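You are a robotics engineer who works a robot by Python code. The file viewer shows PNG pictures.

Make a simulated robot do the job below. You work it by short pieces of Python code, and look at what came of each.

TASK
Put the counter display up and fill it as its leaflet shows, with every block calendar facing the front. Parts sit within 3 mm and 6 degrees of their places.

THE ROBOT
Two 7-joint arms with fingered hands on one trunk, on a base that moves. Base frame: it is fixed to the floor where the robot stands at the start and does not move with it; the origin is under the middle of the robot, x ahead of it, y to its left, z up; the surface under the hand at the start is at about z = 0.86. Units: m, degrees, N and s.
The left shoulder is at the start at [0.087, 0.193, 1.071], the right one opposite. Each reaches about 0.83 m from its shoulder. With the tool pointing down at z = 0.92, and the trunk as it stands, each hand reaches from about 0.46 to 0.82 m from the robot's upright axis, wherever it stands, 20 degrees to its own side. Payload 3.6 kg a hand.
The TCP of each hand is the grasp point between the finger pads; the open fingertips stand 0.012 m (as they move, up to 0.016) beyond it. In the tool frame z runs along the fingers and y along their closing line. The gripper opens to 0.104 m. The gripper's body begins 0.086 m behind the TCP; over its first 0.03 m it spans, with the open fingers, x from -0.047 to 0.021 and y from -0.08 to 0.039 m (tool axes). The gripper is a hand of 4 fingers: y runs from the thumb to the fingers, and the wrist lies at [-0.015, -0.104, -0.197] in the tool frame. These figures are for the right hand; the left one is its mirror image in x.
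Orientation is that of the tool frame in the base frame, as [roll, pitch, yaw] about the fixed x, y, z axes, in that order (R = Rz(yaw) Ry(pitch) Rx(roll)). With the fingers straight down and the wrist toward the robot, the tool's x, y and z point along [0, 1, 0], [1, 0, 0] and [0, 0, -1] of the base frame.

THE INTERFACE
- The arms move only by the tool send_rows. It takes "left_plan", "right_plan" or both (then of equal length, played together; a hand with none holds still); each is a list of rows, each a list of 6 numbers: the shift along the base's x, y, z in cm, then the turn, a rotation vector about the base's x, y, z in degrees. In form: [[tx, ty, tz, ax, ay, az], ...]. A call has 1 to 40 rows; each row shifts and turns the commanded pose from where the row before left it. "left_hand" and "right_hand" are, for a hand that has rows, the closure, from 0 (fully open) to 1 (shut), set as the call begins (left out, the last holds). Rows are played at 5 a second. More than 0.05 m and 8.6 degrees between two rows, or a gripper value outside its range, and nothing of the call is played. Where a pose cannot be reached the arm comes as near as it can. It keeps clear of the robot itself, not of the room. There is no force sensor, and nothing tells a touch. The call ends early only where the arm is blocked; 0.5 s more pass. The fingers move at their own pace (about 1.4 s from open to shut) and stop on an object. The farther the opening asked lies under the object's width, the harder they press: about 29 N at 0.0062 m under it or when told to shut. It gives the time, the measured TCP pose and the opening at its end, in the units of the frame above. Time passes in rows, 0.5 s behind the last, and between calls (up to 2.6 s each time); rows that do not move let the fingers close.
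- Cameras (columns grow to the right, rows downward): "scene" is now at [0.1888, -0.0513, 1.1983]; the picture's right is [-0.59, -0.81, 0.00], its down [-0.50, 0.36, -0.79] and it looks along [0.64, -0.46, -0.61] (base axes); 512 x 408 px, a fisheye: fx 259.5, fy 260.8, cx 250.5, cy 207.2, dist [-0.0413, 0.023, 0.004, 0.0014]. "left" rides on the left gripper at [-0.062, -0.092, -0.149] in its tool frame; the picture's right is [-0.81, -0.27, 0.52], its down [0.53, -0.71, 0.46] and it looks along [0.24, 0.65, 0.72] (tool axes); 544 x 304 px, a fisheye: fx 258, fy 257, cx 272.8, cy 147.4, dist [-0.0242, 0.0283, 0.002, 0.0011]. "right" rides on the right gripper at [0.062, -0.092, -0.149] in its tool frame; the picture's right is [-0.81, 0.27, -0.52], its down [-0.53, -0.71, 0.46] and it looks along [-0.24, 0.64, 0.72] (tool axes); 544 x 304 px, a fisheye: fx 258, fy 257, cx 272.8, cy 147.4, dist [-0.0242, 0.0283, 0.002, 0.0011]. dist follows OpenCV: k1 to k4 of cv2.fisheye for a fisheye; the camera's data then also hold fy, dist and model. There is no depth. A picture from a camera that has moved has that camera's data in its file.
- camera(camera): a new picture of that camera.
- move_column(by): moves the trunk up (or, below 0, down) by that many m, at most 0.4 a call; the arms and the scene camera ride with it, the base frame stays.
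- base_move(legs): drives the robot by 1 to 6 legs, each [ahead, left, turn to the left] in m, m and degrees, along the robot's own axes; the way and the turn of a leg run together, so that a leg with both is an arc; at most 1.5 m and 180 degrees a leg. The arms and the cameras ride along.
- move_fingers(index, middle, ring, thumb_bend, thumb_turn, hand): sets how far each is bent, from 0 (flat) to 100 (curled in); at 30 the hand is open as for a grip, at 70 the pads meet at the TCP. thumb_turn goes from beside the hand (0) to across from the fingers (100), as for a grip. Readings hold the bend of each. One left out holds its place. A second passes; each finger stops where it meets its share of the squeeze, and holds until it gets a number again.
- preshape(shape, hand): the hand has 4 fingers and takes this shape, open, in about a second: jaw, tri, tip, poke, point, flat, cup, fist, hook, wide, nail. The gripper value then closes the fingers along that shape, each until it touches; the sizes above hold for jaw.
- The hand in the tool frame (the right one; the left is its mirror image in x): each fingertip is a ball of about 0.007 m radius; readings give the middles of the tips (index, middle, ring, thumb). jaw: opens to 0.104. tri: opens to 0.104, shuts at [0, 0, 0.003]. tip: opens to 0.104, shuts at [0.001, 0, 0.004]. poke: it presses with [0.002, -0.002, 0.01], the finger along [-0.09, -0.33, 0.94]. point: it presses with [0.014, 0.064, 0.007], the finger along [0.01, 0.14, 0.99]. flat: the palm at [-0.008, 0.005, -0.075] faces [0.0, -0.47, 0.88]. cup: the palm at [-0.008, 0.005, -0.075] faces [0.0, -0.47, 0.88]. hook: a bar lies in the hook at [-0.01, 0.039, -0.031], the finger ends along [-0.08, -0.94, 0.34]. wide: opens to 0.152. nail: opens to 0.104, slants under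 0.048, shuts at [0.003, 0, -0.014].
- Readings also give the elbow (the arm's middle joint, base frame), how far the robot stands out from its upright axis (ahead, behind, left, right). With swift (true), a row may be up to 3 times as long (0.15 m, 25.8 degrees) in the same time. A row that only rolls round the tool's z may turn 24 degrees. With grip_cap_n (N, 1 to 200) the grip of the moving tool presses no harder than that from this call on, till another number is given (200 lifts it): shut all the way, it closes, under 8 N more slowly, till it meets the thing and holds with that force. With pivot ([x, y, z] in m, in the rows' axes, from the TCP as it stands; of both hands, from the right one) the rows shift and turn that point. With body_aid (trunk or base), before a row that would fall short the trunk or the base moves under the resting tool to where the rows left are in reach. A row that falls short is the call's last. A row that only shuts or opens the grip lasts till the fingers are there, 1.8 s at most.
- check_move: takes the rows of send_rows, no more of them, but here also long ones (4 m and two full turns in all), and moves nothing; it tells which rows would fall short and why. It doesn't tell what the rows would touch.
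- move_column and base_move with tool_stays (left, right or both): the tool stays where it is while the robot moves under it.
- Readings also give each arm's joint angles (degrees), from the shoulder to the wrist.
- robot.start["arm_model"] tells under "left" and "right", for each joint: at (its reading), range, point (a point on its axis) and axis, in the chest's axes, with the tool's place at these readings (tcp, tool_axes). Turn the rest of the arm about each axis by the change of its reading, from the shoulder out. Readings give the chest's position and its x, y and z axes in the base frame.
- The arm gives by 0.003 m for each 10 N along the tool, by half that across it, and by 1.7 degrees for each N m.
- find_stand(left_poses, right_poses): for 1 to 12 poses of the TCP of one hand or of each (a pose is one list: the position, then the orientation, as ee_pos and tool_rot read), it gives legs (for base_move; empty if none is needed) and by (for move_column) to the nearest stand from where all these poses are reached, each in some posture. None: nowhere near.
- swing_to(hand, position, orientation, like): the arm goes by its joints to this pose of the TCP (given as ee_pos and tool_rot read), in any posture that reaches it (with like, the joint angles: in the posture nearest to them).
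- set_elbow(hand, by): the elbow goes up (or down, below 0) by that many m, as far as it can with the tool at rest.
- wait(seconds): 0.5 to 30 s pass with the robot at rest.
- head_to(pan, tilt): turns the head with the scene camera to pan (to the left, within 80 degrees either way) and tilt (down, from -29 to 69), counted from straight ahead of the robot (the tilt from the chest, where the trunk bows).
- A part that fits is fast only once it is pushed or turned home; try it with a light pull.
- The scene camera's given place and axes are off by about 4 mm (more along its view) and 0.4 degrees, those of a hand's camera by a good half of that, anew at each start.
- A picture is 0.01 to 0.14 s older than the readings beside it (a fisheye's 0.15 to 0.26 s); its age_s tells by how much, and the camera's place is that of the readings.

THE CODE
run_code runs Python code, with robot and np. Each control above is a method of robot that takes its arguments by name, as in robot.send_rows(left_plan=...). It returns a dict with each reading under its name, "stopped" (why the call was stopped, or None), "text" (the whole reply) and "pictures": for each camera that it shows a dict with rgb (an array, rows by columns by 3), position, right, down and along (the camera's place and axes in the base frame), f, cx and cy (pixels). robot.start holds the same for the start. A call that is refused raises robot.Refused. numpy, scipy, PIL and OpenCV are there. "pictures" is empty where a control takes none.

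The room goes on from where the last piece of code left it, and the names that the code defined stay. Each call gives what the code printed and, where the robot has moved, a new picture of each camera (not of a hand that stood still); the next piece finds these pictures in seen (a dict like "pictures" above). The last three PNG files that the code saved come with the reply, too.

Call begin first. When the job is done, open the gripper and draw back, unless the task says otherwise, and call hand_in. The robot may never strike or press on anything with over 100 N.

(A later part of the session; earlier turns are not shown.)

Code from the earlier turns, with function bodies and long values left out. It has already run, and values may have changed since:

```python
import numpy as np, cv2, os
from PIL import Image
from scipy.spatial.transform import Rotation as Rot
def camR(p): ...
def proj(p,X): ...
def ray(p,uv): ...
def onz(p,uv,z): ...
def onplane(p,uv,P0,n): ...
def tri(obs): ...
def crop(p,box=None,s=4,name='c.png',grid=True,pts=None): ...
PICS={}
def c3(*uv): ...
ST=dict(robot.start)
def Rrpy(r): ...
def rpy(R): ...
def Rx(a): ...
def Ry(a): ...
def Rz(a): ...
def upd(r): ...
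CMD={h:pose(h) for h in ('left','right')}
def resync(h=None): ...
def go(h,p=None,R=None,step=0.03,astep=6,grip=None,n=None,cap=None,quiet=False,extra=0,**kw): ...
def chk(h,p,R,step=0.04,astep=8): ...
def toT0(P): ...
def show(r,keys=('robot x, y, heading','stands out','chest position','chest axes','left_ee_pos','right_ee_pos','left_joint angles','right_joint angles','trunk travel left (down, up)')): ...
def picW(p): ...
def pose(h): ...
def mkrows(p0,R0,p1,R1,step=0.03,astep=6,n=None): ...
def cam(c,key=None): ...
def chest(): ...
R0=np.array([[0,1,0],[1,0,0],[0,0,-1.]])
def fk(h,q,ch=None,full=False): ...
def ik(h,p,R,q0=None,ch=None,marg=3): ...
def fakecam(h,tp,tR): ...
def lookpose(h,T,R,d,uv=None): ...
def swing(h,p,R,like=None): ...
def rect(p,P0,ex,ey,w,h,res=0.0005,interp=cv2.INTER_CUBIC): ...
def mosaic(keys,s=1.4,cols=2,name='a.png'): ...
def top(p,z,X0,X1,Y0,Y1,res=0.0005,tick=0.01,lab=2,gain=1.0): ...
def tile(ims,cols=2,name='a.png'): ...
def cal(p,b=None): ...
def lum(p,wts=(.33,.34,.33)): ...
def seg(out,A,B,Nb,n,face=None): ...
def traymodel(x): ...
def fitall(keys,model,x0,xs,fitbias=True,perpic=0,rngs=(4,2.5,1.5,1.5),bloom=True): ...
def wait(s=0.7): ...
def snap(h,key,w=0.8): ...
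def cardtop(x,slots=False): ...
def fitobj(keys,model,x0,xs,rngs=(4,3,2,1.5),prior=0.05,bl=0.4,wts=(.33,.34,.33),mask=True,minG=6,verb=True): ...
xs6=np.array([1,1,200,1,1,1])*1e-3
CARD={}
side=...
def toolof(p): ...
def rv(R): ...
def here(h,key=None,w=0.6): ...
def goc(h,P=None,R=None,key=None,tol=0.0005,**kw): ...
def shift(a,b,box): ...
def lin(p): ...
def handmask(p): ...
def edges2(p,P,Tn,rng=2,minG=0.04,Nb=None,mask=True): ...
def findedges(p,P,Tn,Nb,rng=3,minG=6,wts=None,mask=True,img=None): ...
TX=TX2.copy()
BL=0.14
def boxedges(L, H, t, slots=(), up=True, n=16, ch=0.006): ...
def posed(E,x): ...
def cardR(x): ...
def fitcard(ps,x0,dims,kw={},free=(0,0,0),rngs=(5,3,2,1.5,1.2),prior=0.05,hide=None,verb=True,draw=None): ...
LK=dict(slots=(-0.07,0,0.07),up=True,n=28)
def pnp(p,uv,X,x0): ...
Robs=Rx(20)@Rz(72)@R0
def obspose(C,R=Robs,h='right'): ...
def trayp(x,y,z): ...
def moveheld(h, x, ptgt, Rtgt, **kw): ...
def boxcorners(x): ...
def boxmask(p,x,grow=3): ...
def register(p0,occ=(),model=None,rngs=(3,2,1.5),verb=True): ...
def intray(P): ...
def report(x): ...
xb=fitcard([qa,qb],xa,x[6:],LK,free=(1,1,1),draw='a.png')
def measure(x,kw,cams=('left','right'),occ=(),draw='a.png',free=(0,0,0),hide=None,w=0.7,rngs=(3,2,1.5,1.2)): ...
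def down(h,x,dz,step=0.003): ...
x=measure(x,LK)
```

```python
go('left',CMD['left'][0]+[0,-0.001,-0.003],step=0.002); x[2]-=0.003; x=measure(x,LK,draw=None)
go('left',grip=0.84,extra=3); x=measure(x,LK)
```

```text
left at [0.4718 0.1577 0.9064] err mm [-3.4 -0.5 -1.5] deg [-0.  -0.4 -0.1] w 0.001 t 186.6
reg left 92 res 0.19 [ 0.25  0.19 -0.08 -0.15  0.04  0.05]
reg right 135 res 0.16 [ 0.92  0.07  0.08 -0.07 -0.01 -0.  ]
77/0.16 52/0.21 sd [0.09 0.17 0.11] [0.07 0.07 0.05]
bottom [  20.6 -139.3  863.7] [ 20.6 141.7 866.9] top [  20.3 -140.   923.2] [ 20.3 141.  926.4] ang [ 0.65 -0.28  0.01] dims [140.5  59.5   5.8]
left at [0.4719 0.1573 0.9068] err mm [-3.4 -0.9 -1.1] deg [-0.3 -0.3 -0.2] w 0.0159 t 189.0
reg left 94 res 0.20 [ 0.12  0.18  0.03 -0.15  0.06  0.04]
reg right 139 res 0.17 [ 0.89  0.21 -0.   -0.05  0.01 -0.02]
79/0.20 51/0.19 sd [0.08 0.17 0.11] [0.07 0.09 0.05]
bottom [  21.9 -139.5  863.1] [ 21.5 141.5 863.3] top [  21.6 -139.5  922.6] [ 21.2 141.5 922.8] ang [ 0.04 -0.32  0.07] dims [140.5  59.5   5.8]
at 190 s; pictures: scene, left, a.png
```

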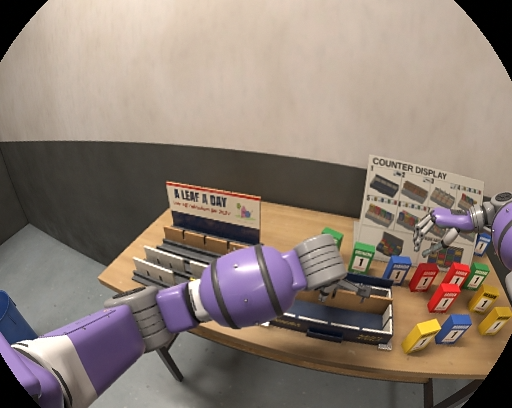

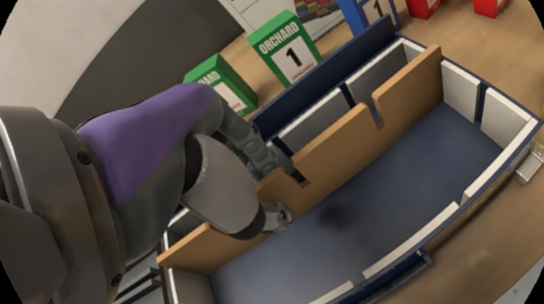

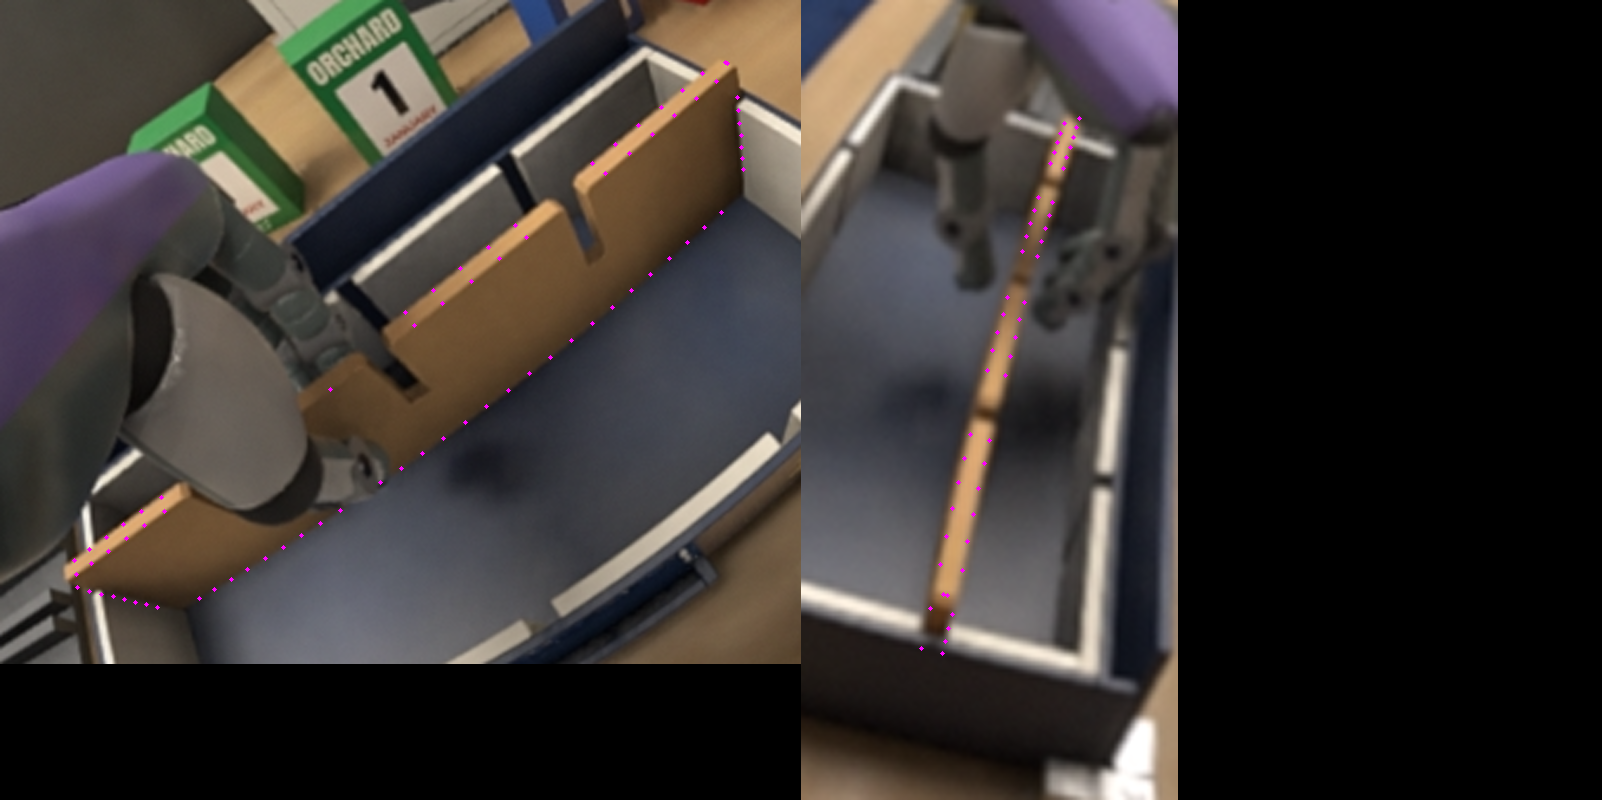

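```python
PLACED={'L1':x.copy()}
go('left',CMD['left'][0]+[0,0,0.03],step=0.01); go('left',CMD['left'][0]+[0,0,0.06])
for n,sl in [('L2',True),('S1',False),('S2',False),('S3',False),('P',False)]:
    CARD[n]=fitobj(['cl0','cl1','cl2','cl3','L1up3'],lambda x:cardtop(x,sl),CARD[n],xs6,bl=BL); print(n,CARD[n])
c=CARD['L2']; Rg=Ry(-12)@Rz(c[2]-3)@R0
G=np.array([c[0],c[1],0.911])+Rz(c[2])@[0,0.022,0]; print(G)
go('left',G+[-0.04,0,0.09],Rg,grip=0.86)
go('left',G+[-0.008,0,0.035],Rg,step=0.015)
R=Rx(35)@Rz(72)@R0; P=obspose([0.545,0.02,1.13],R); t=chk('right',P,R); print(P,t)
```

```text
left at [0.4735 0.1578 0.9383] err mm [-1.7 -0.4  0.4] deg [-0.3 -0.3 -0.2] w 0.0159 t 190.8
left at [0.4738 0.1594 0.9961] err mm [-1.5  1.2 -1.8] deg [-0.3 -0.3 -0.2] w 0.0159 t 191.7
39/0.11 53/0.19 39/0.27 25/0.42 3/0.50
L2 [0.547  0.4971 0.5535 0.924  0.1404 0.0053]
30/0.61 30/0.60 30/0.48 30/0.09 30/0.35
S1 [0.4462 0.4215 0.6316 0.9247 0.064  0.0055]
23/0.80 30/0.30 22/0.51 25/0.41 23/0.42
S2 [0.4445 0.5716 0.7001 0.925  0.0637 0.0055]
24/0.22 30/0.59 25/0.65 23/0.10 0/0.00
S3 [0.3947 0.5712 0.7004 0.9232 0.0646 0.0054]
30/0.76 30/0.94 30/0.64 30/0.23 30/0.26
P [0.3958 0.4203 0.7481 0.9249 0.0348 0.0033]
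[0.5468 0.5191 0.911 ]
left at [0.5058 0.5195 0.9993] err mm [-1.   0.4 -1.7] deg [-0.1 -0.  -0.2] w 0.0148 t 194.8
left at [0.5361 0.5184 0.9448] err mm [-2.7 -0.7 -1.2] deg [-0.1  0.1 -0.2] w 0.0148 t 196.2
[0.6322 0.161  1.0487] right hand would fall short: row 1, 2, 3, 4, 5, 6 (row 1: the arm is stretched; short by 0.029 m and 2.0 degrees; no clear posture reaches the last pose from here; it does with the base 0.1 m ahead and 0.0 to the left; it does with the tool turned by [-23.0, -10.0, -16.0] degrees about the base axes; with body_aid the robot looks for a place from which the rows are in reach)
right fingertips at the last pose, as now bent (base frame): [[0.568, -0.322, 1.052], [0.576, -0.337, 1.05], [0.583, -0.351, 1.05], [0.551, -0.336, 1.039]]
at 196 s; pictures: scene, left
```

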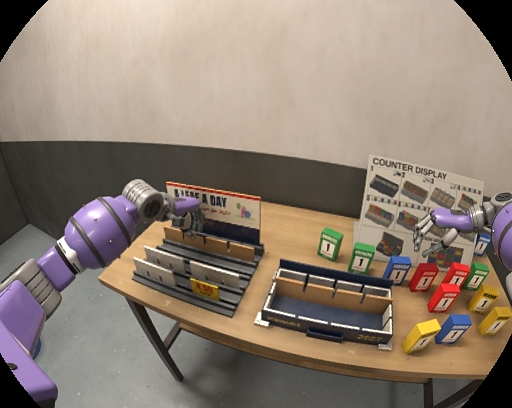

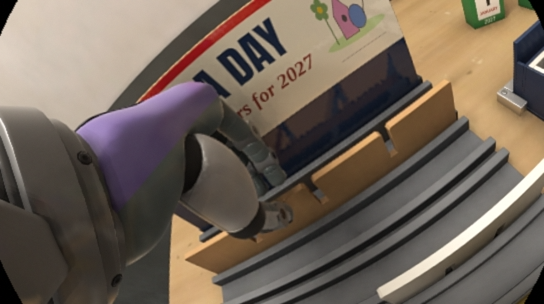

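```python
print(ST['right_joint angles'],ST['right_elbow'])
for R,C in [(Rx(20)@Rz(72)@R0,[0.52,0.06,1.13]),(Rx(35)@Rz(60)@R0,[0.52,0.06,1.13]),(Rx(30)@Rz(50)@R0,[0.53,0.08,1.12]),(Rx(30)@Rz(40)@R0,[0.53,0.08,1.12])]:
    P=obspose(C,R); print(P,ik('right',P,R),proj(fakecam('right',P,R),[0.57,0.52,0.96]),chk('right',P,R)[:200])
```

```text
[106.4, 19.7, -62.6, 4.9, 120.8, -89.4, -87.6] [0.1092, -0.2761, 1.2]
[0.6072 0.1751 1.015 ] (array([105.,   0., -57.,  11., 111., -67., -72.]), 13.9) [[210.0647  63.6986]] right hand would fall short: row 4, 5, 6 (row 4: the arm is stretched; short by 0.019 m and 0.0 degrees; the last pose is in reach with the trunk moved by -0.1 m; with body_aid the robot looks for a p
[0.6196 0.1849 1.0374] (array([103.,   2., -53.,  11., 121., -62., -66.]), 9.3) [[157.5871 116.0974]] right hand would fall short: row 5, 6, 7 (row 5: the arm is stretched; short by 0.023 m and 2.0 degrees; the last pose is in reach with the trunk moved by -0.05 m; with body_aid the robot looks for a 
[0.6366 0.1807 1.0079] (array([101.,   0., -51.,  11., 110., -54., -56.]), 11.2) [[129.2033  85.7856]] right hand would fall short: row 5, 6, 7 (row 5: the arm is stretched; short by 0.023 m and 2.0 degrees; the last pose is in reach with the trunk moved by -0.05 m; with body_aid the robot looks for a 
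[0.6404 0.1643 0.9984] (array([101.,   1., -56.,  11., 111., -51., -46.]), 4.4) [[100.0143  84.5588]] right hand would fall short: row 6 (row 6: the arm is stretched; short by 0.03 m and 4.0 degrees; the last pose is in reach with the trunk moved by -0.05 m; with body_aid the robot looks for a place f
at 196 s; pictures: scene
```

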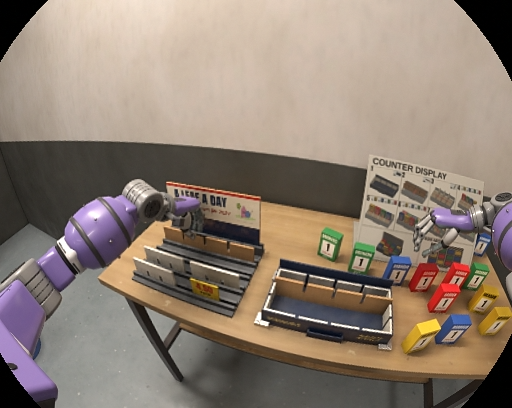

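```python
go('right',[0.54,-0.03,1.06],Rx(25)@Rz(55)@R0)
R=Rx(32)@Rz(35)@R0; P=obspose([0.515,0.08,1.14],R); t=chk('right',P,R); print(P,t)
go('right',P,R); q=cal(snap('right','side8'))
Image.fromarray(side(q,0.519,0.46,0.64,0.88,1.06,0.00022)).save('a.png')
```

```text
right at [ 0.5384 -0.0305  1.0596] err mm [-1.6 -0.5 -0.4] deg [-0.2 -0.  -0.1] w 0.0111 t 197.5
[0.6261 0.1602 1.0163] every row is in reach
right fingertips at the last pose, as now bent (base frame): [[0.568, -0.325, 1.019], [0.566, -0.34, 1.012], [0.565, -0.356, 1.008], [0.544, -0.324, 1.009]]
right at [0.6264 0.1606 1.0143] err mm [ 0.3  0.3 -2. ] deg [0.1 0.3 0.4] w 0.0111 t 199.6
at 200 s; pictures: scene, right, a.png
```

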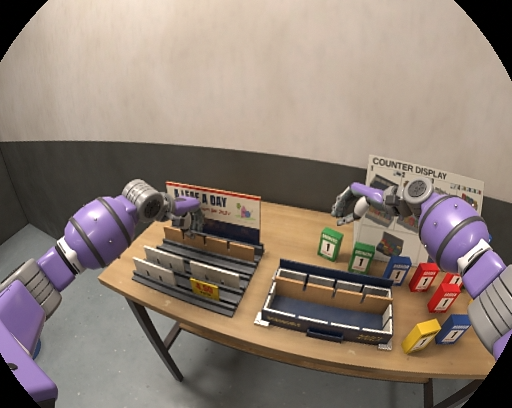

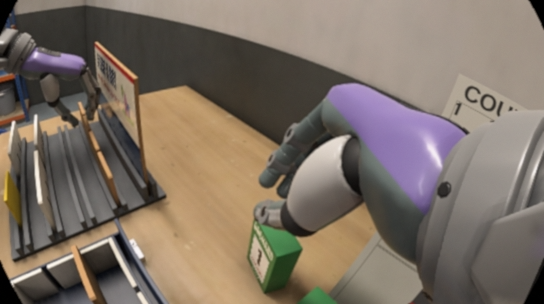

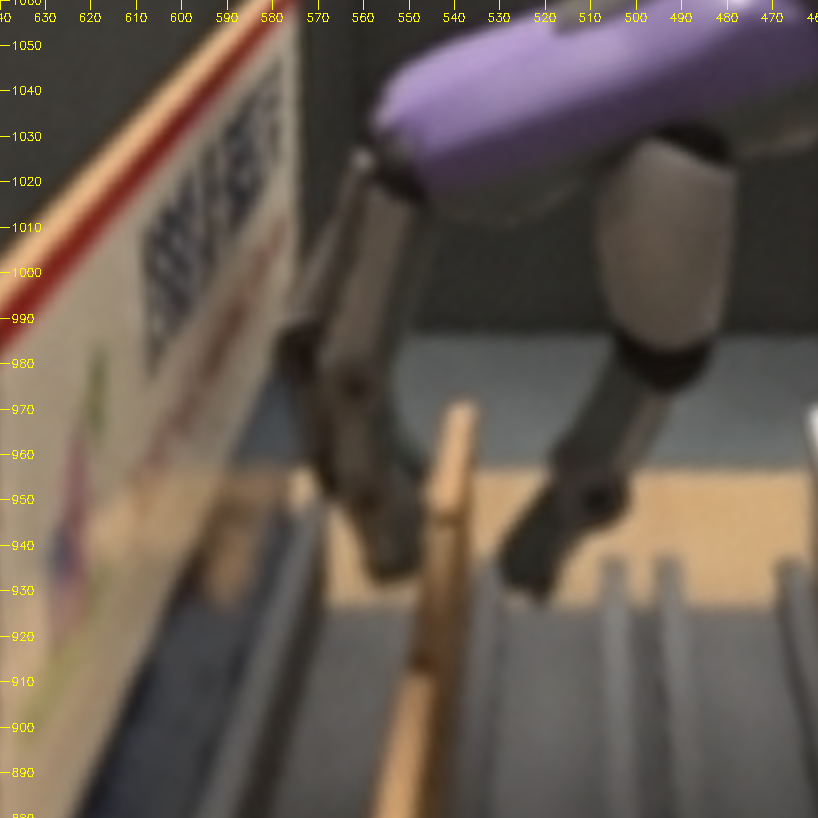

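```python
go('left',G+[-0.0005,0,0.03],step=0.004); q1=cal(snap('right','side9'))
go('left',G+[-0.0005,0,0],step=0.008); pa=snap('left','L2pre'); q2=cal(snap('right','side10',0))
tile([side(q1,0.519,0.48,0.62,0.88,1.03,0.00022),side(q2,0.519,0.48,0.62,0.88,1.03,0.00022)])
```

```text
left at [0.545  0.5187 0.9397] err mm [-1.3 -0.5 -1.3] deg [-0.  -0.  -0.2] w 0.0148 t 201.2
left at [0.5444 0.5175 0.9096] err mm [-1.9 -1.6 -1.4] deg [-0.   0.1 -0.2] w 0.0148 t 203.1
at 204 s; pictures: scene, left, a.png
```

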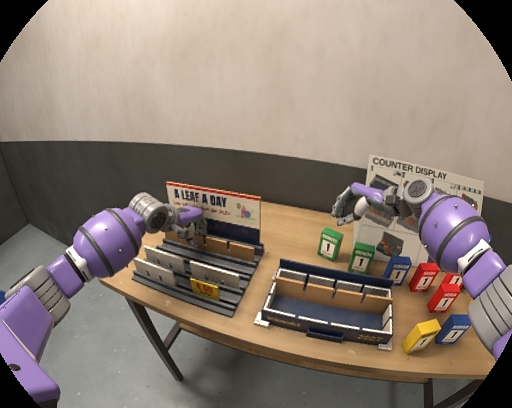

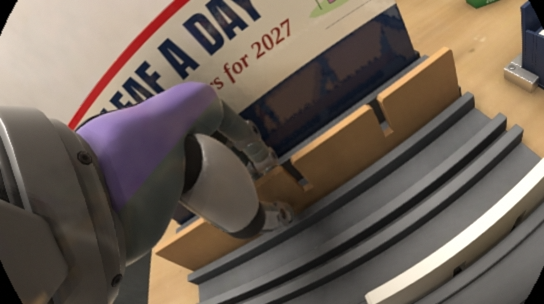

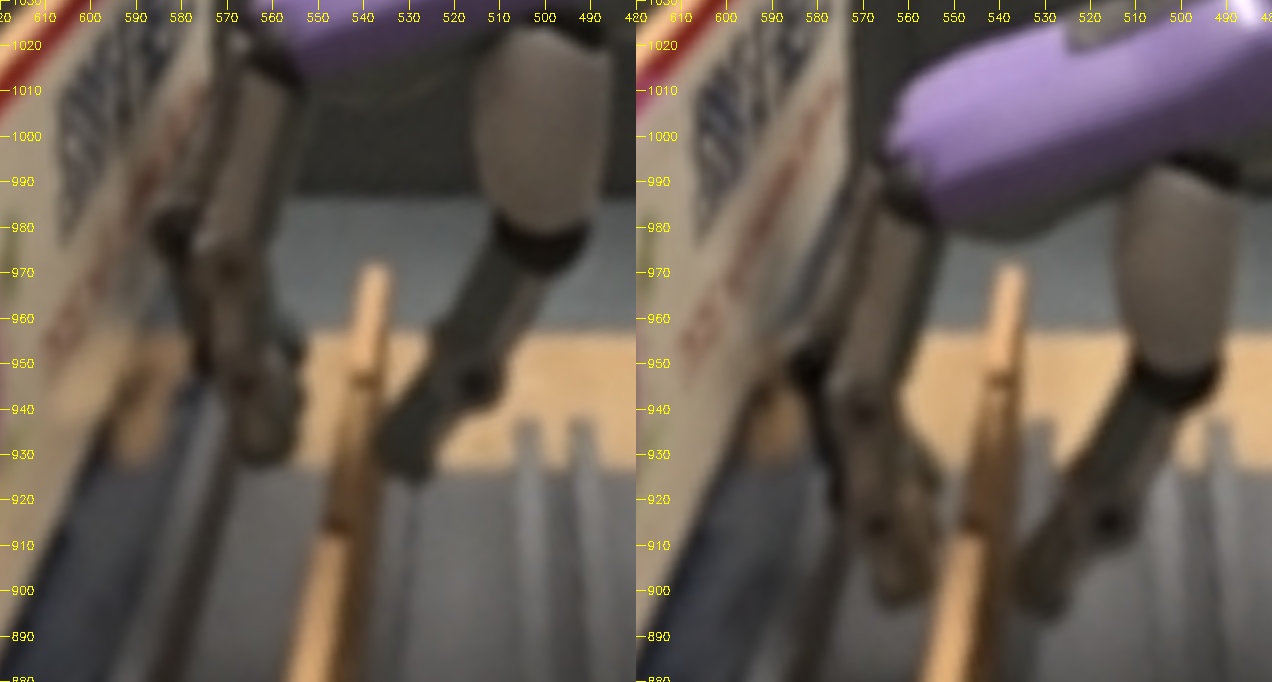

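```python
go('left',grip=1.0,cap=15,extra=2); pb=snap('left','L2grip',0.5)
go('left',G+[-0.0005,0,0.02],step=0.006)
go('left',G+[-0.03,0,0.05],step=0.012)
go('left',G+[-0.05,0,0.10],step=0.02)
pc=snap('left','L2up'); q=cal(snap('right','side11',0))
tile([crop(pb,(130,10,544,304),s=2,name=None),crop(pc,(130,10,544,304),s=2,name=None),side(q,0.4,0.44,0.64,0.88,1.06,0.0003)])
```

```text
left at [0.544  0.5173 0.9099] err mm [-2.3 -1.8 -1.1] deg [-0.   0.1 -0.4] w 0.0002 t 205.4
left at [0.5441 0.5185 0.9281] err mm [-2.2 -0.6 -2.9] deg [-0.1 -0.  -0.2] w 0.0007 t 207.1
left at [0.5152 0.5172 0.9592] err mm [-1.6 -1.9 -1.8] deg [-0.1 -0.  -0.2] w 0.0006 t 208.4
left at [0.495  0.5171 1.0096] err mm [-1.8 -2.  -1.4] deg [-0.1 -0.  -0.1] w 0.0006 t 209.4
at 210 s; pictures: scene, left, a.png
```

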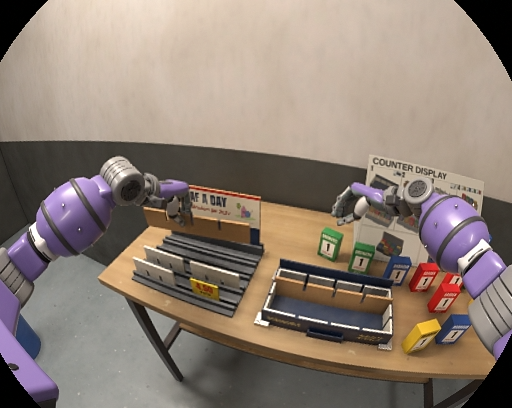

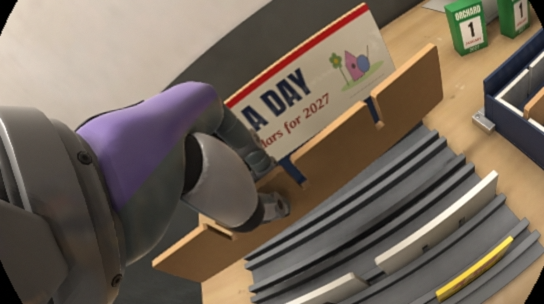

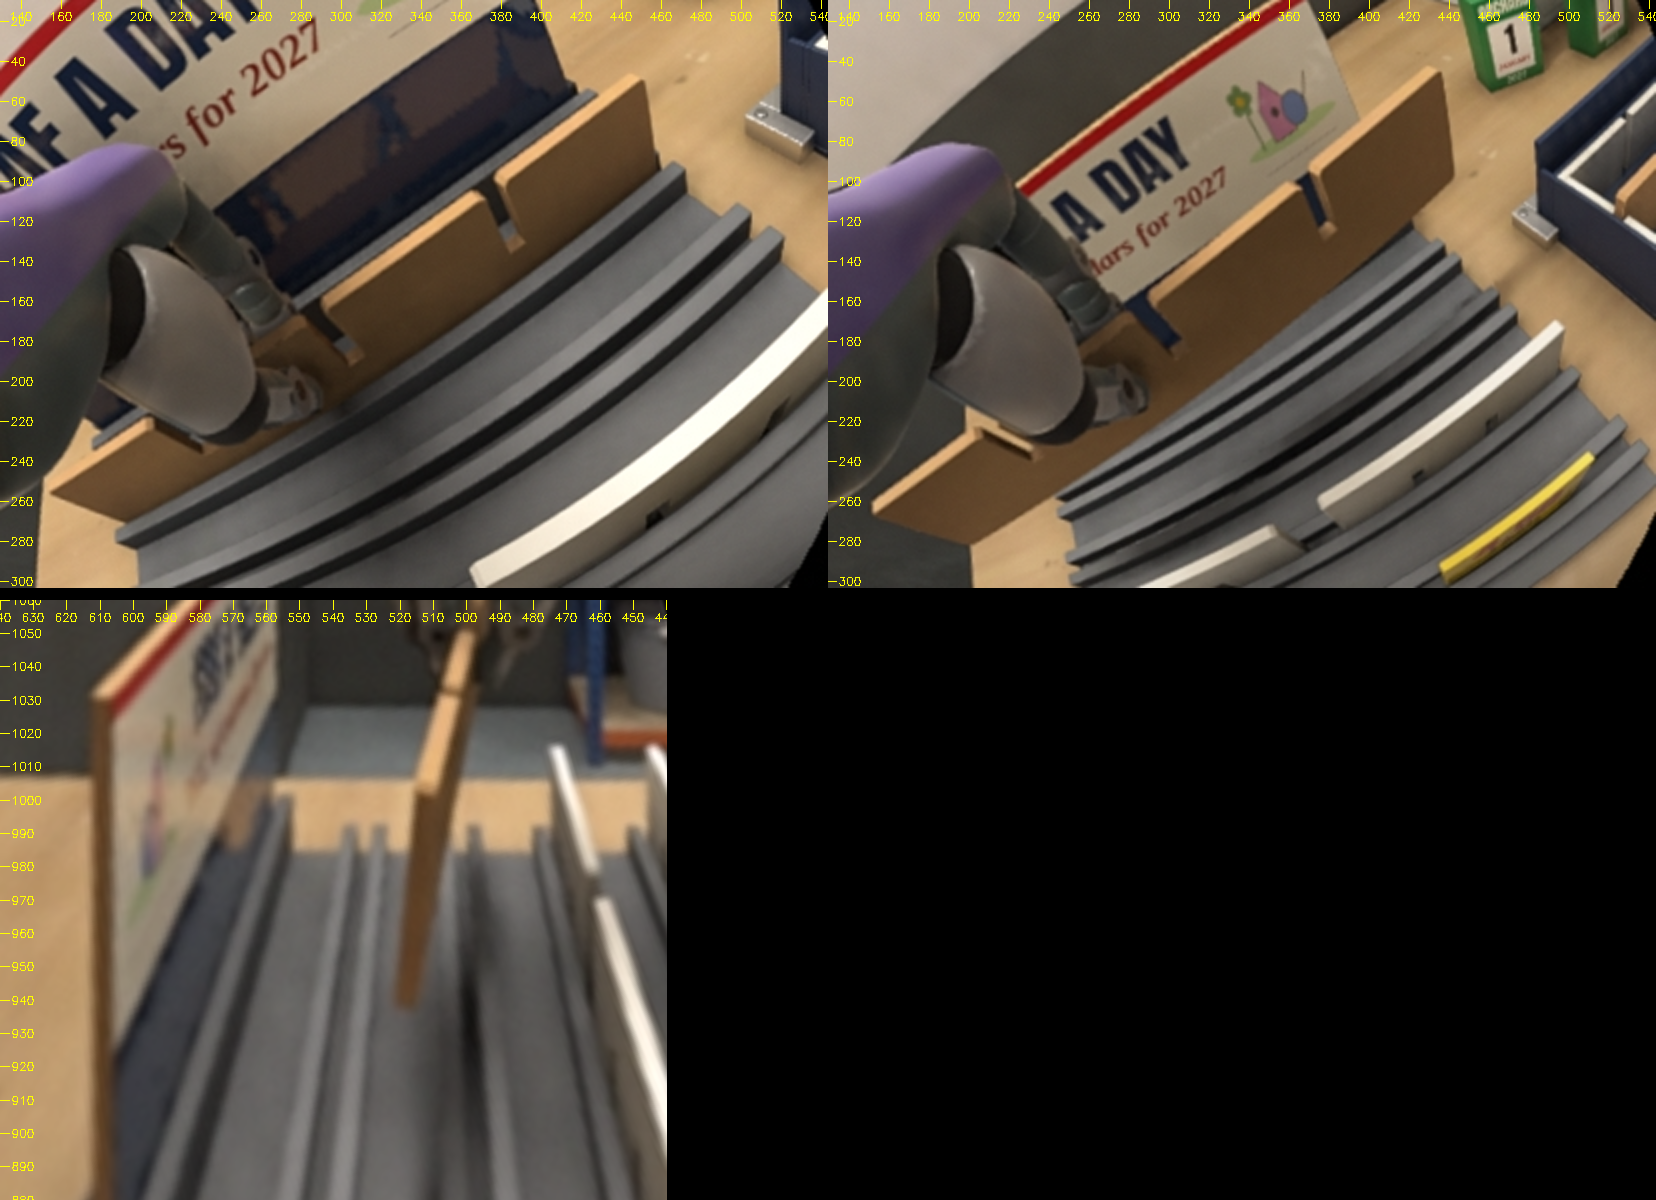

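```python
q=cal(PICS['L2up'])
x0,e=pnp(q,np.array([(436.5,45),(152.5,266),(442.5,98),(200,282)]),[(-.003,-.14,0),(-.003,.14,0),(-.003,-.139,-.059),(-.003,.139,-.059)],np.array([0.498,0.4965,1.02,0,-5,5.]))
x=fitcard([q],x0,(0.1405,0.0595,0.0058),LK); print(x0,x)
go('right',[0.54,-0.03,1.07],Rx(25)@Rz(55)@R0)
P=obspose([0.432,-0.17,1.13]); print(chk('right',P,Robs)[:80]); go('right',P,Robs)
x=moveheld('left',x,trayp(-0.021,0,1.01),Rz(TX[2]),step=0.025)
x=measure(x,LK,occ=[PLACED['L1']],rngs=(5,3,2,1.5,1.2),draw=None)
x=moveheld('left',x,trayp(-0.021,0,0.9085+0.0595+0.005),Rz(TX[2]),step=0.012)
x=measure(x,LK,occ=[PLACED['L1']])
```

```text
78/0.16 sd [0.19 0.53 0.13] [0.15 0.1  0.16]
[ 0.4954  0.4924  1.0267  1.7098 -6.2558  7.5689] [ 0.4951  0.4948  1.0266  0.8096 -5.7705  7.0311  0.1405  0.0595  0.0058]
right at [ 0.539  -0.0306  1.0709] err mm [-1.  -0.6  0.9] deg [ 0.  -0.2 -0.1] w 0.0111 t 212.3
every row is in reach
right fingertips at the last pose, as now bent (base frame
right at [ 0.5165 -0.0552  1.0142] err mm [-2.7 -0.3 -0.8] deg [ 0.3 -0.2 -0.1] w 0.0111 t 213.2
left at [0.4308 0.1576 0.9902] err mm [-4.1 -1.8 -3.5] deg [-0.3 -0.2 -0.1] w 0.0003 t 216.7
reg left 67 res 0.11 [ 0.62  0.02 -0.19 -0.06  0.01 -0.05]
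reg right 145 res 0.19 [ 0.71  0.77  1.16 -0.04  0.03  0.  ]
43/0.61 35/0.66 sd [0.15 0.45 0.21] [0.09 0.21 0.06]
bottom [ -23.8 -137.6  949. ] [-16.5 143.2 943.3] top [ -21.2 -136.5 1008.4] [ -13.9  144.3 1002.8] ang [-1.16  2.43 -1.51] dims [140.5  59.5   5.8]
left at [0.4289 0.1527 0.9585] err mm [-2.7 -2.9 -2.9] deg [-0.2 -0.1 -0.1] w 0.0003 t 218.3
reg left 76 res 0.09 [-0.3  -1.09  0.34 -0.09  0.03  0.06]
reg right 134 res 0.18 [ 0.77  0.79  1.09 -0.04  0.03  0.01]
68/0.21 37/0.22 sd [0.09 0.38 0.12] [0.07 0.09 0.06]
bottom [ -22.2 -137.7  909. ] [-18.1 143.2 912.4] top [ -21.8 -138.5  968.5] [-17.7 142.5 971.9] ang [ 0.69  0.39 -0.83] dims [140.5  59.5   5.8]
at 219 s; pictures: scene, right, left, a.png
```

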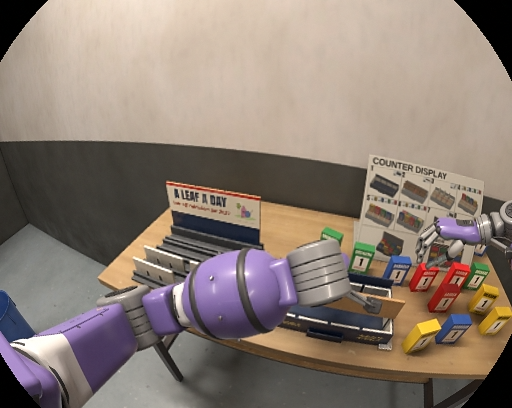

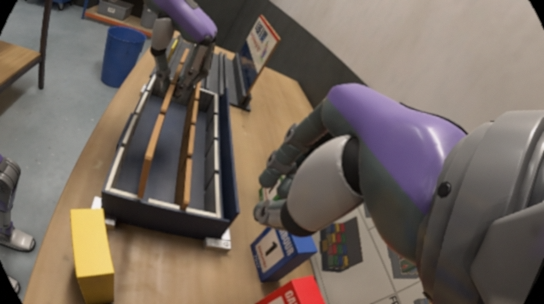

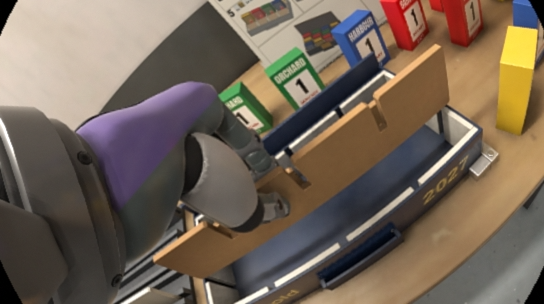

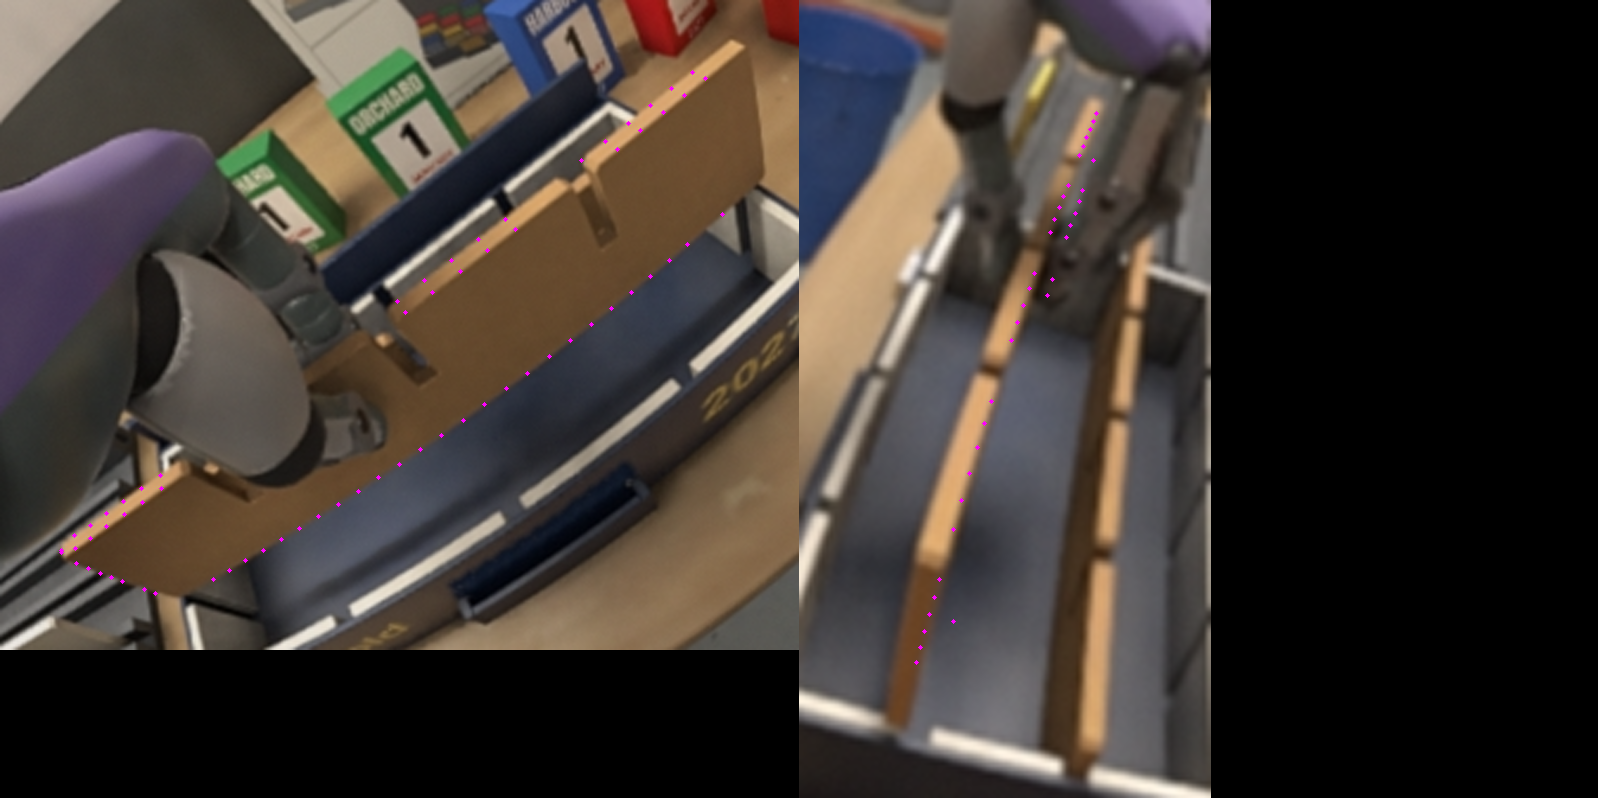

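```python
def score(ps,x,kw,hide=None):
    E=boxedges(*x[6:],**kw); P,(T,N,F1,F2),R=posed(E,x); s=0
    for p in ps:
        v=p['position']-P; v/=np.linalg.norm(v,axis=1)[:,None]; vis=(np.sum(v*F1,1)>0.03)|(np.sum(v*F2,1)>0.03)
        if hide is not None: vis&=~hide(p,P)
        ii=np.where(vis)[0]; idx,uv,n=edges2(p,P[ii],T[ii],1,0.06)
        r=np.sum((proj(p,P[ii[idx]])-uv)*n,1) if len(idx) else np.zeros(0); s+=np.exp(-(r/0.4)**2).sum()
    return s
def topose(P,R,dims):
    yaw=rpy(R)[2]
    for _ in range(3):
        e=Rot.from_matrix(Rz(-yaw)@R).as_rotvec(degrees=True); yaw+=e[2]
    return np.r_[P,e[0],e[1],yaw,dims]
RNG=np.random.default_rng(0); INH={}
def robustfit(qs,inits,kw,n=8,sp=(2e-3,2e-3,2e-3,1,2,1),free=(0,0,0),hide=None,draw='a.png'):
    best=None
    for i in range(n):
        x0=inits[i%len(inits)].copy()
        if i>=len(inits): x0[:6]+=RNG.normal(size=6)*np.array(sp)
        try: xx=fitcard(qs,x0,x0[6:],kw,rngs=(4,2.5,1.5),hide=hide,verb=False)
        except Exception as e: continue
        s=score(qs,xx,kw,hide)
        if best is None or s>best[0]: best=(s,xx)
    xx=fitcard(qs,best[1],best[1][6:],kw,rngs=(1.5,1.2),free=free,hide=hide,draw=draw); print('score %.0f'%best[0],end=' '); return xx
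def measure(x,kw,cams=('left','right'),occ=(),draw='a.png',free=(0,0,0),hide=None,w=0.7,n=6,new=True,model=None):
    if new:
        wait(w)
        for c in cams: snap(c,'m_'+c,0)
    inits=[x]; h=cams[0]
    if h in INH:
        q=cal(PICS['m_'+h]); C=camR(q); inits.insert(0,topose(q['position']+C@INH[h][0],C@INH[h][1],x[6:]))
    qs=[register('m_'+c,[inits[0]]+list(occ),model=model) for c in cams]
    if h in INH:
        q=qs[0]; C=camR(q); inits[0]=topose(q['position']+C@INH[h][0],C@INH[h][1],x[6:])
    xn=robustfit(qs,inits,kw,n=n,free=free,hide=hide,draw=draw); report(xn)
    C=camR(qs[0]); INH[h]=(C.T@(xn[:3]-qs[0]['position']),C.T@cardR(xn)); return xn
q=cal(PICS['m_left'])
x0,e=pnp(q,np.array([(441.5,47),(154,263),(448.5,102),(200,278)]),[(-.003,-.14,0),(-.003,.14,0),(-.003,-.139,-.059),(-.003,.139,-.059)],x[:6])
x=measure(np.r_[x0,x[6:]],LK,occ=[PLACED['L1']],new=False,n=10)
```

```text
reg left 88 res 0.10 [-0.35 -1.28  0.41 -0.14  0.06  0.08]
reg right 133 res 0.18 [ 0.7   0.72  1.05 -0.06  0.04  0.  ]
78/0.15 62/0.17 sd [0.06 0.15 0.08] [0.05 0.07 0.03]
score 113 bottom [ -26.3 -145.4  914.7] [-21.8 135.6 917.7] top [ -27.8 -146.   974.1] [-23.3 135.  977.1] ang [ 0.61 -1.44 -0.93] dims [140.5  59.5   5.8]
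at 219 s; pictures: a.png
```

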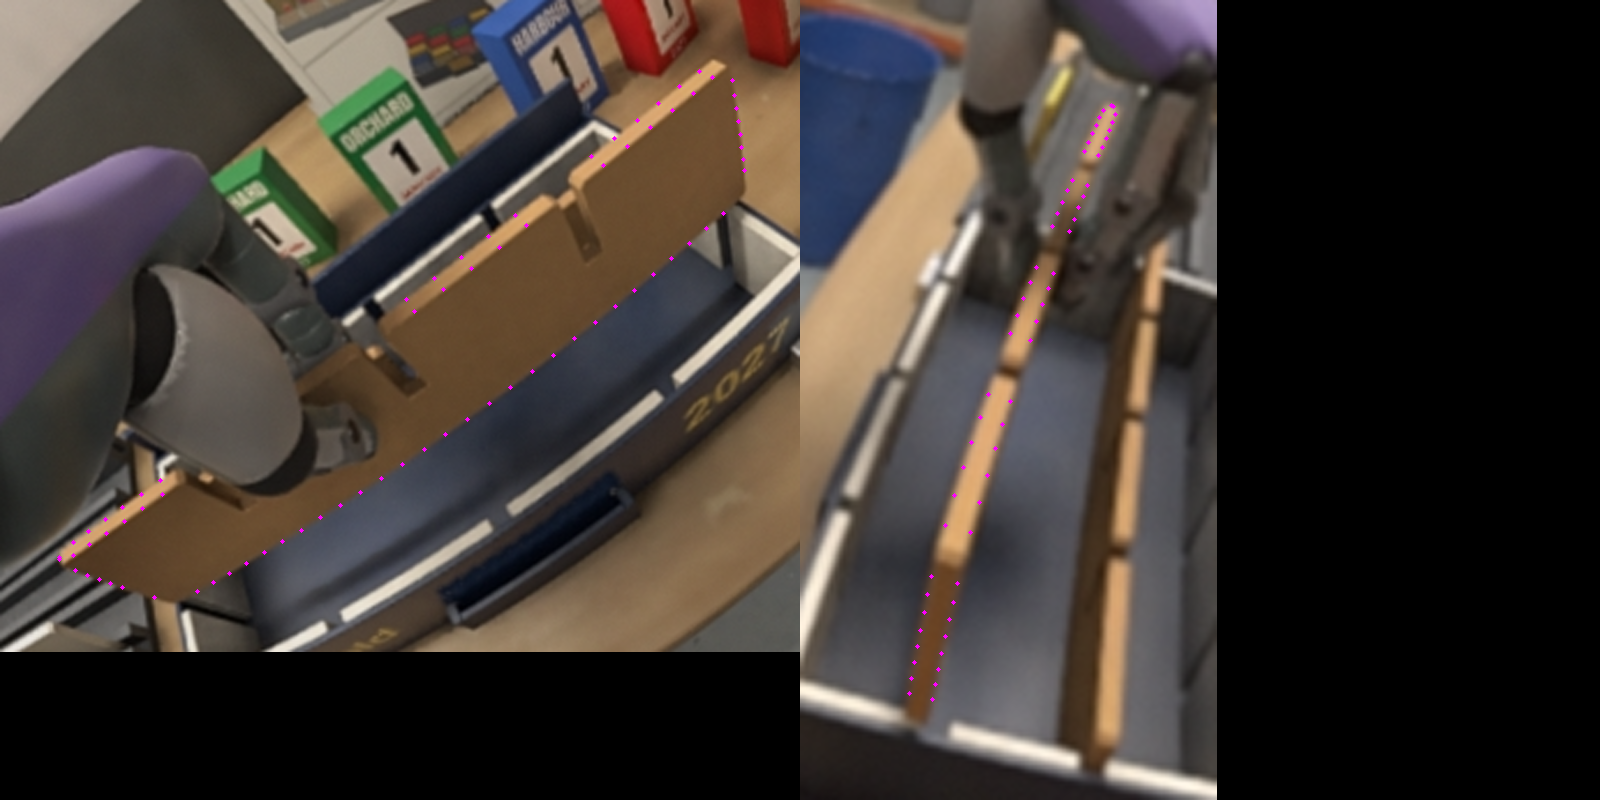

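```python
x=moveheld('left',x,trayp(-0.021,0,0.9085+0.0595+0.004),Rz(TX[2]),step=0.006)
x=measure(x,LK,occ=[PLACED['L1']],draw=None)
x=moveheld('left',x,trayp(-0.021,0,0.9085+0.0595+0.003),Rz(TX[2]),step=0.006)
x=measure(x,LK,occ=[PLACED['L1']])
```

```text
left at [0.433  0.1593 0.9549] err mm [-2.4 -1.8 -2.5] deg [ 0.  -0.3 -0.3] w 0.0003 t 219.9
reg left 90 res 0.12 [ 0.3  -1.36  0.67 -0.12  0.06  0.06]
reg right 134 res 0.16 [ 0.73  0.62  1.15 -0.07  0.02 -0.01]
80/0.14 63/0.23 sd [0.07 0.15 0.08] [0.05 0.07 0.04]
score 109 bottom [ -20.7 -139.3  911.7] [-19.9 141.7 913.2] top [ -21.  -139.6  971.2] [-20.2 141.4 972.7] ang [ 0.3  -0.29 -0.16] dims [140.5  59.5   5.8]
left at [0.432  0.1575 0.9547] err mm [-2.8 -2.7 -1.6] deg [-0.3 -0.3  0.1] w 0.0007 t 221.3
reg left 89 res 0.11 [ 0.27 -1.04 -0.45 -0.12  0.06  0.01]
reg right 138 res 0.19 [ 0.87  0.65  1.18 -0.07  0.   -0.01]
81/0.12 62/0.18 sd [0.06 0.16 0.07] [0.05 0.07 0.03]
score 114 bottom [ -22.  -140.9  912.2] [-20.7 140.1 910.9] top [ -22.2 -140.6  971.7] [-20.9 140.4 970.4] ang [-0.27 -0.24 -0.27] dims [140.5  59.5   5.8]
at 222 s; pictures: scene, left, a.png
```

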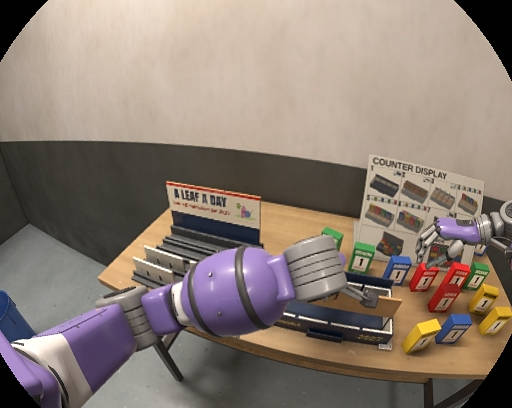

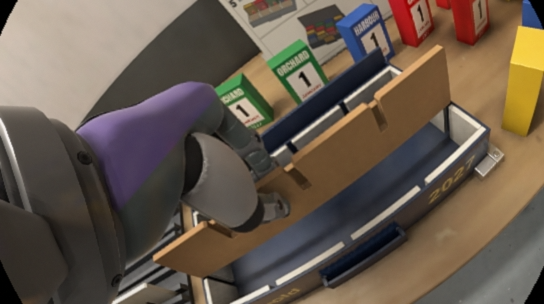

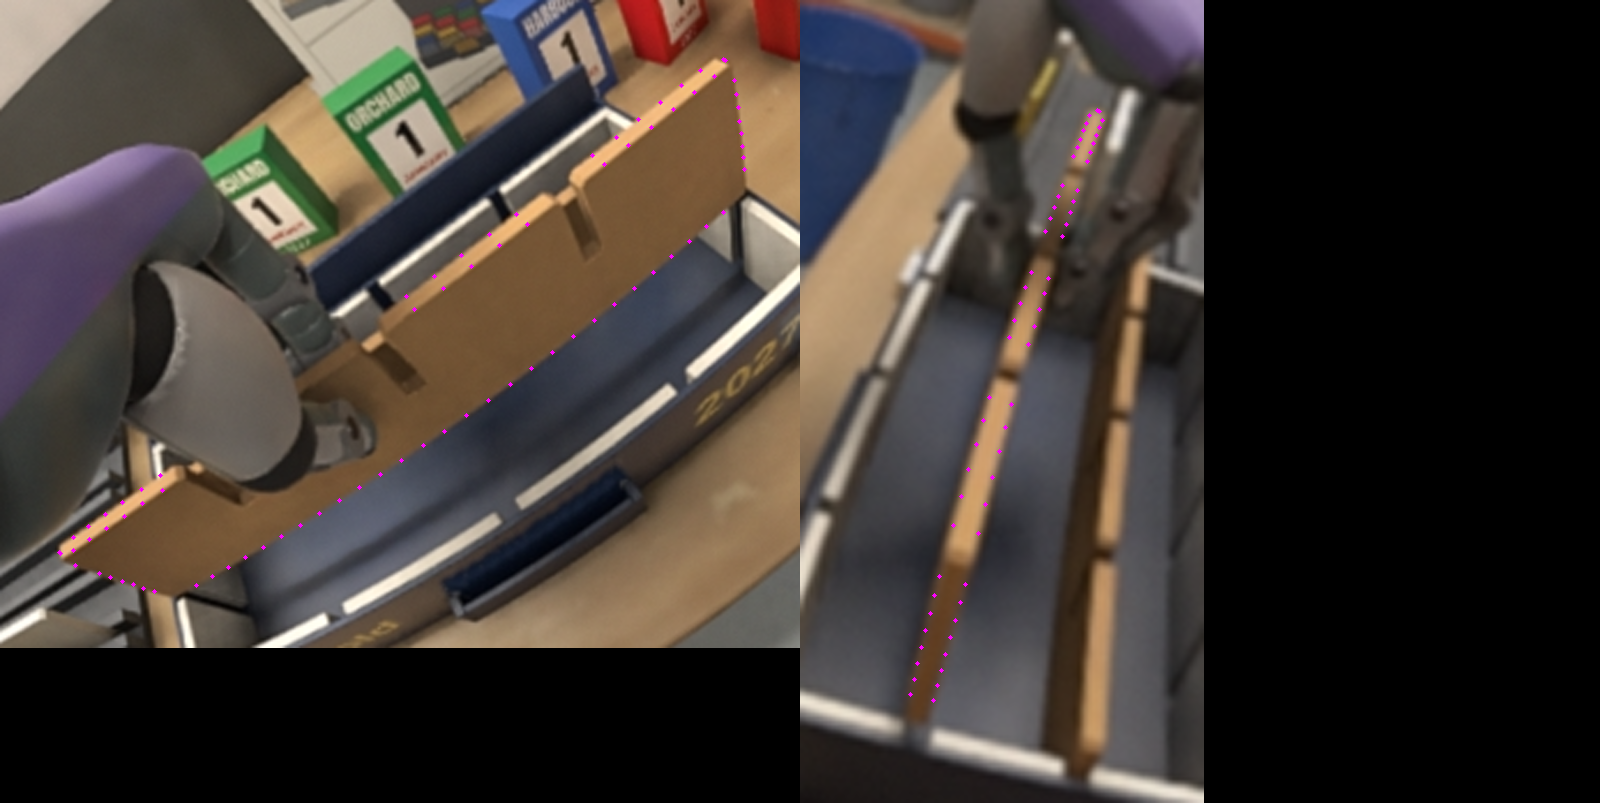

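```python
x=moveheld('left',x,trayp(-0.0209,0.0002,0.9085+0.0595+0.002),Rz(TX[2]+0.03),step=0.006)
x=measure(x,LK,occ=[PLACED['L1']],draw=None,w=0.5,n=3)
b=intray(np.array([[0,-x[6],-x[7]],[0,x[6],-x[7]]])@cardR(x).T+x[:3])
if np.abs(b[:,0]+0.021).max()<0.0008:
    x=down('left',x,0.012); x=measure(x,LK,occ=[PLACED['L1']])
```

```text
left at [0.4335 0.1595 0.9528] err mm [-1.8 -1.  -2.6] deg [-0.4 -0.5 -0.4] w 0.0007 t 222.4
reg left 92 res 0.11 [ 0.13 -1.07 -0.45 -0.11  0.05  0.09]
reg right 135 res 0.18 [ 0.7   0.66  1.02 -0.06  0.02 -0.02]
80/0.14 62/0.17 sd [0.06 0.16 0.08] [0.05 0.07 0.03]
score 111 bottom [ -20.5 -139.6  911.1] [-20.5 141.3 909.9] top [ -20.9 -139.4  970.6] [-20.8 141.6 969.4] ang [-0.25 -0.3  -0.01] dims [140.5  59.5   5.8]
left at [0.433  0.1574 0.941 ] err mm [-2.2 -3.2 -2.4] deg [-0.3 -0.5 -0.5] w 0.0006 t 224.2
reg left 92 res 0.10 [0.13 0.2  0.73 0.01 0.08 0.11]
reg right 137 res 0.17 [ 0.86  0.67  1.08 -0.07  0.    0.  ]
52/0.70 62/0.28 sd [0.07 0.25 0.13] [0.09 0.2  0.04]
score 61 bottom [ -21.3 -140.1  894.9] [-21.7 140.6 907. ] top [ -21.3 -142.7  954.4] [-21.6 138.  966.4] ang [2.45 0.04 0.08] dims [140.5  59.5   5.8]
at 225 s; pictures: scene, left, a.png
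```

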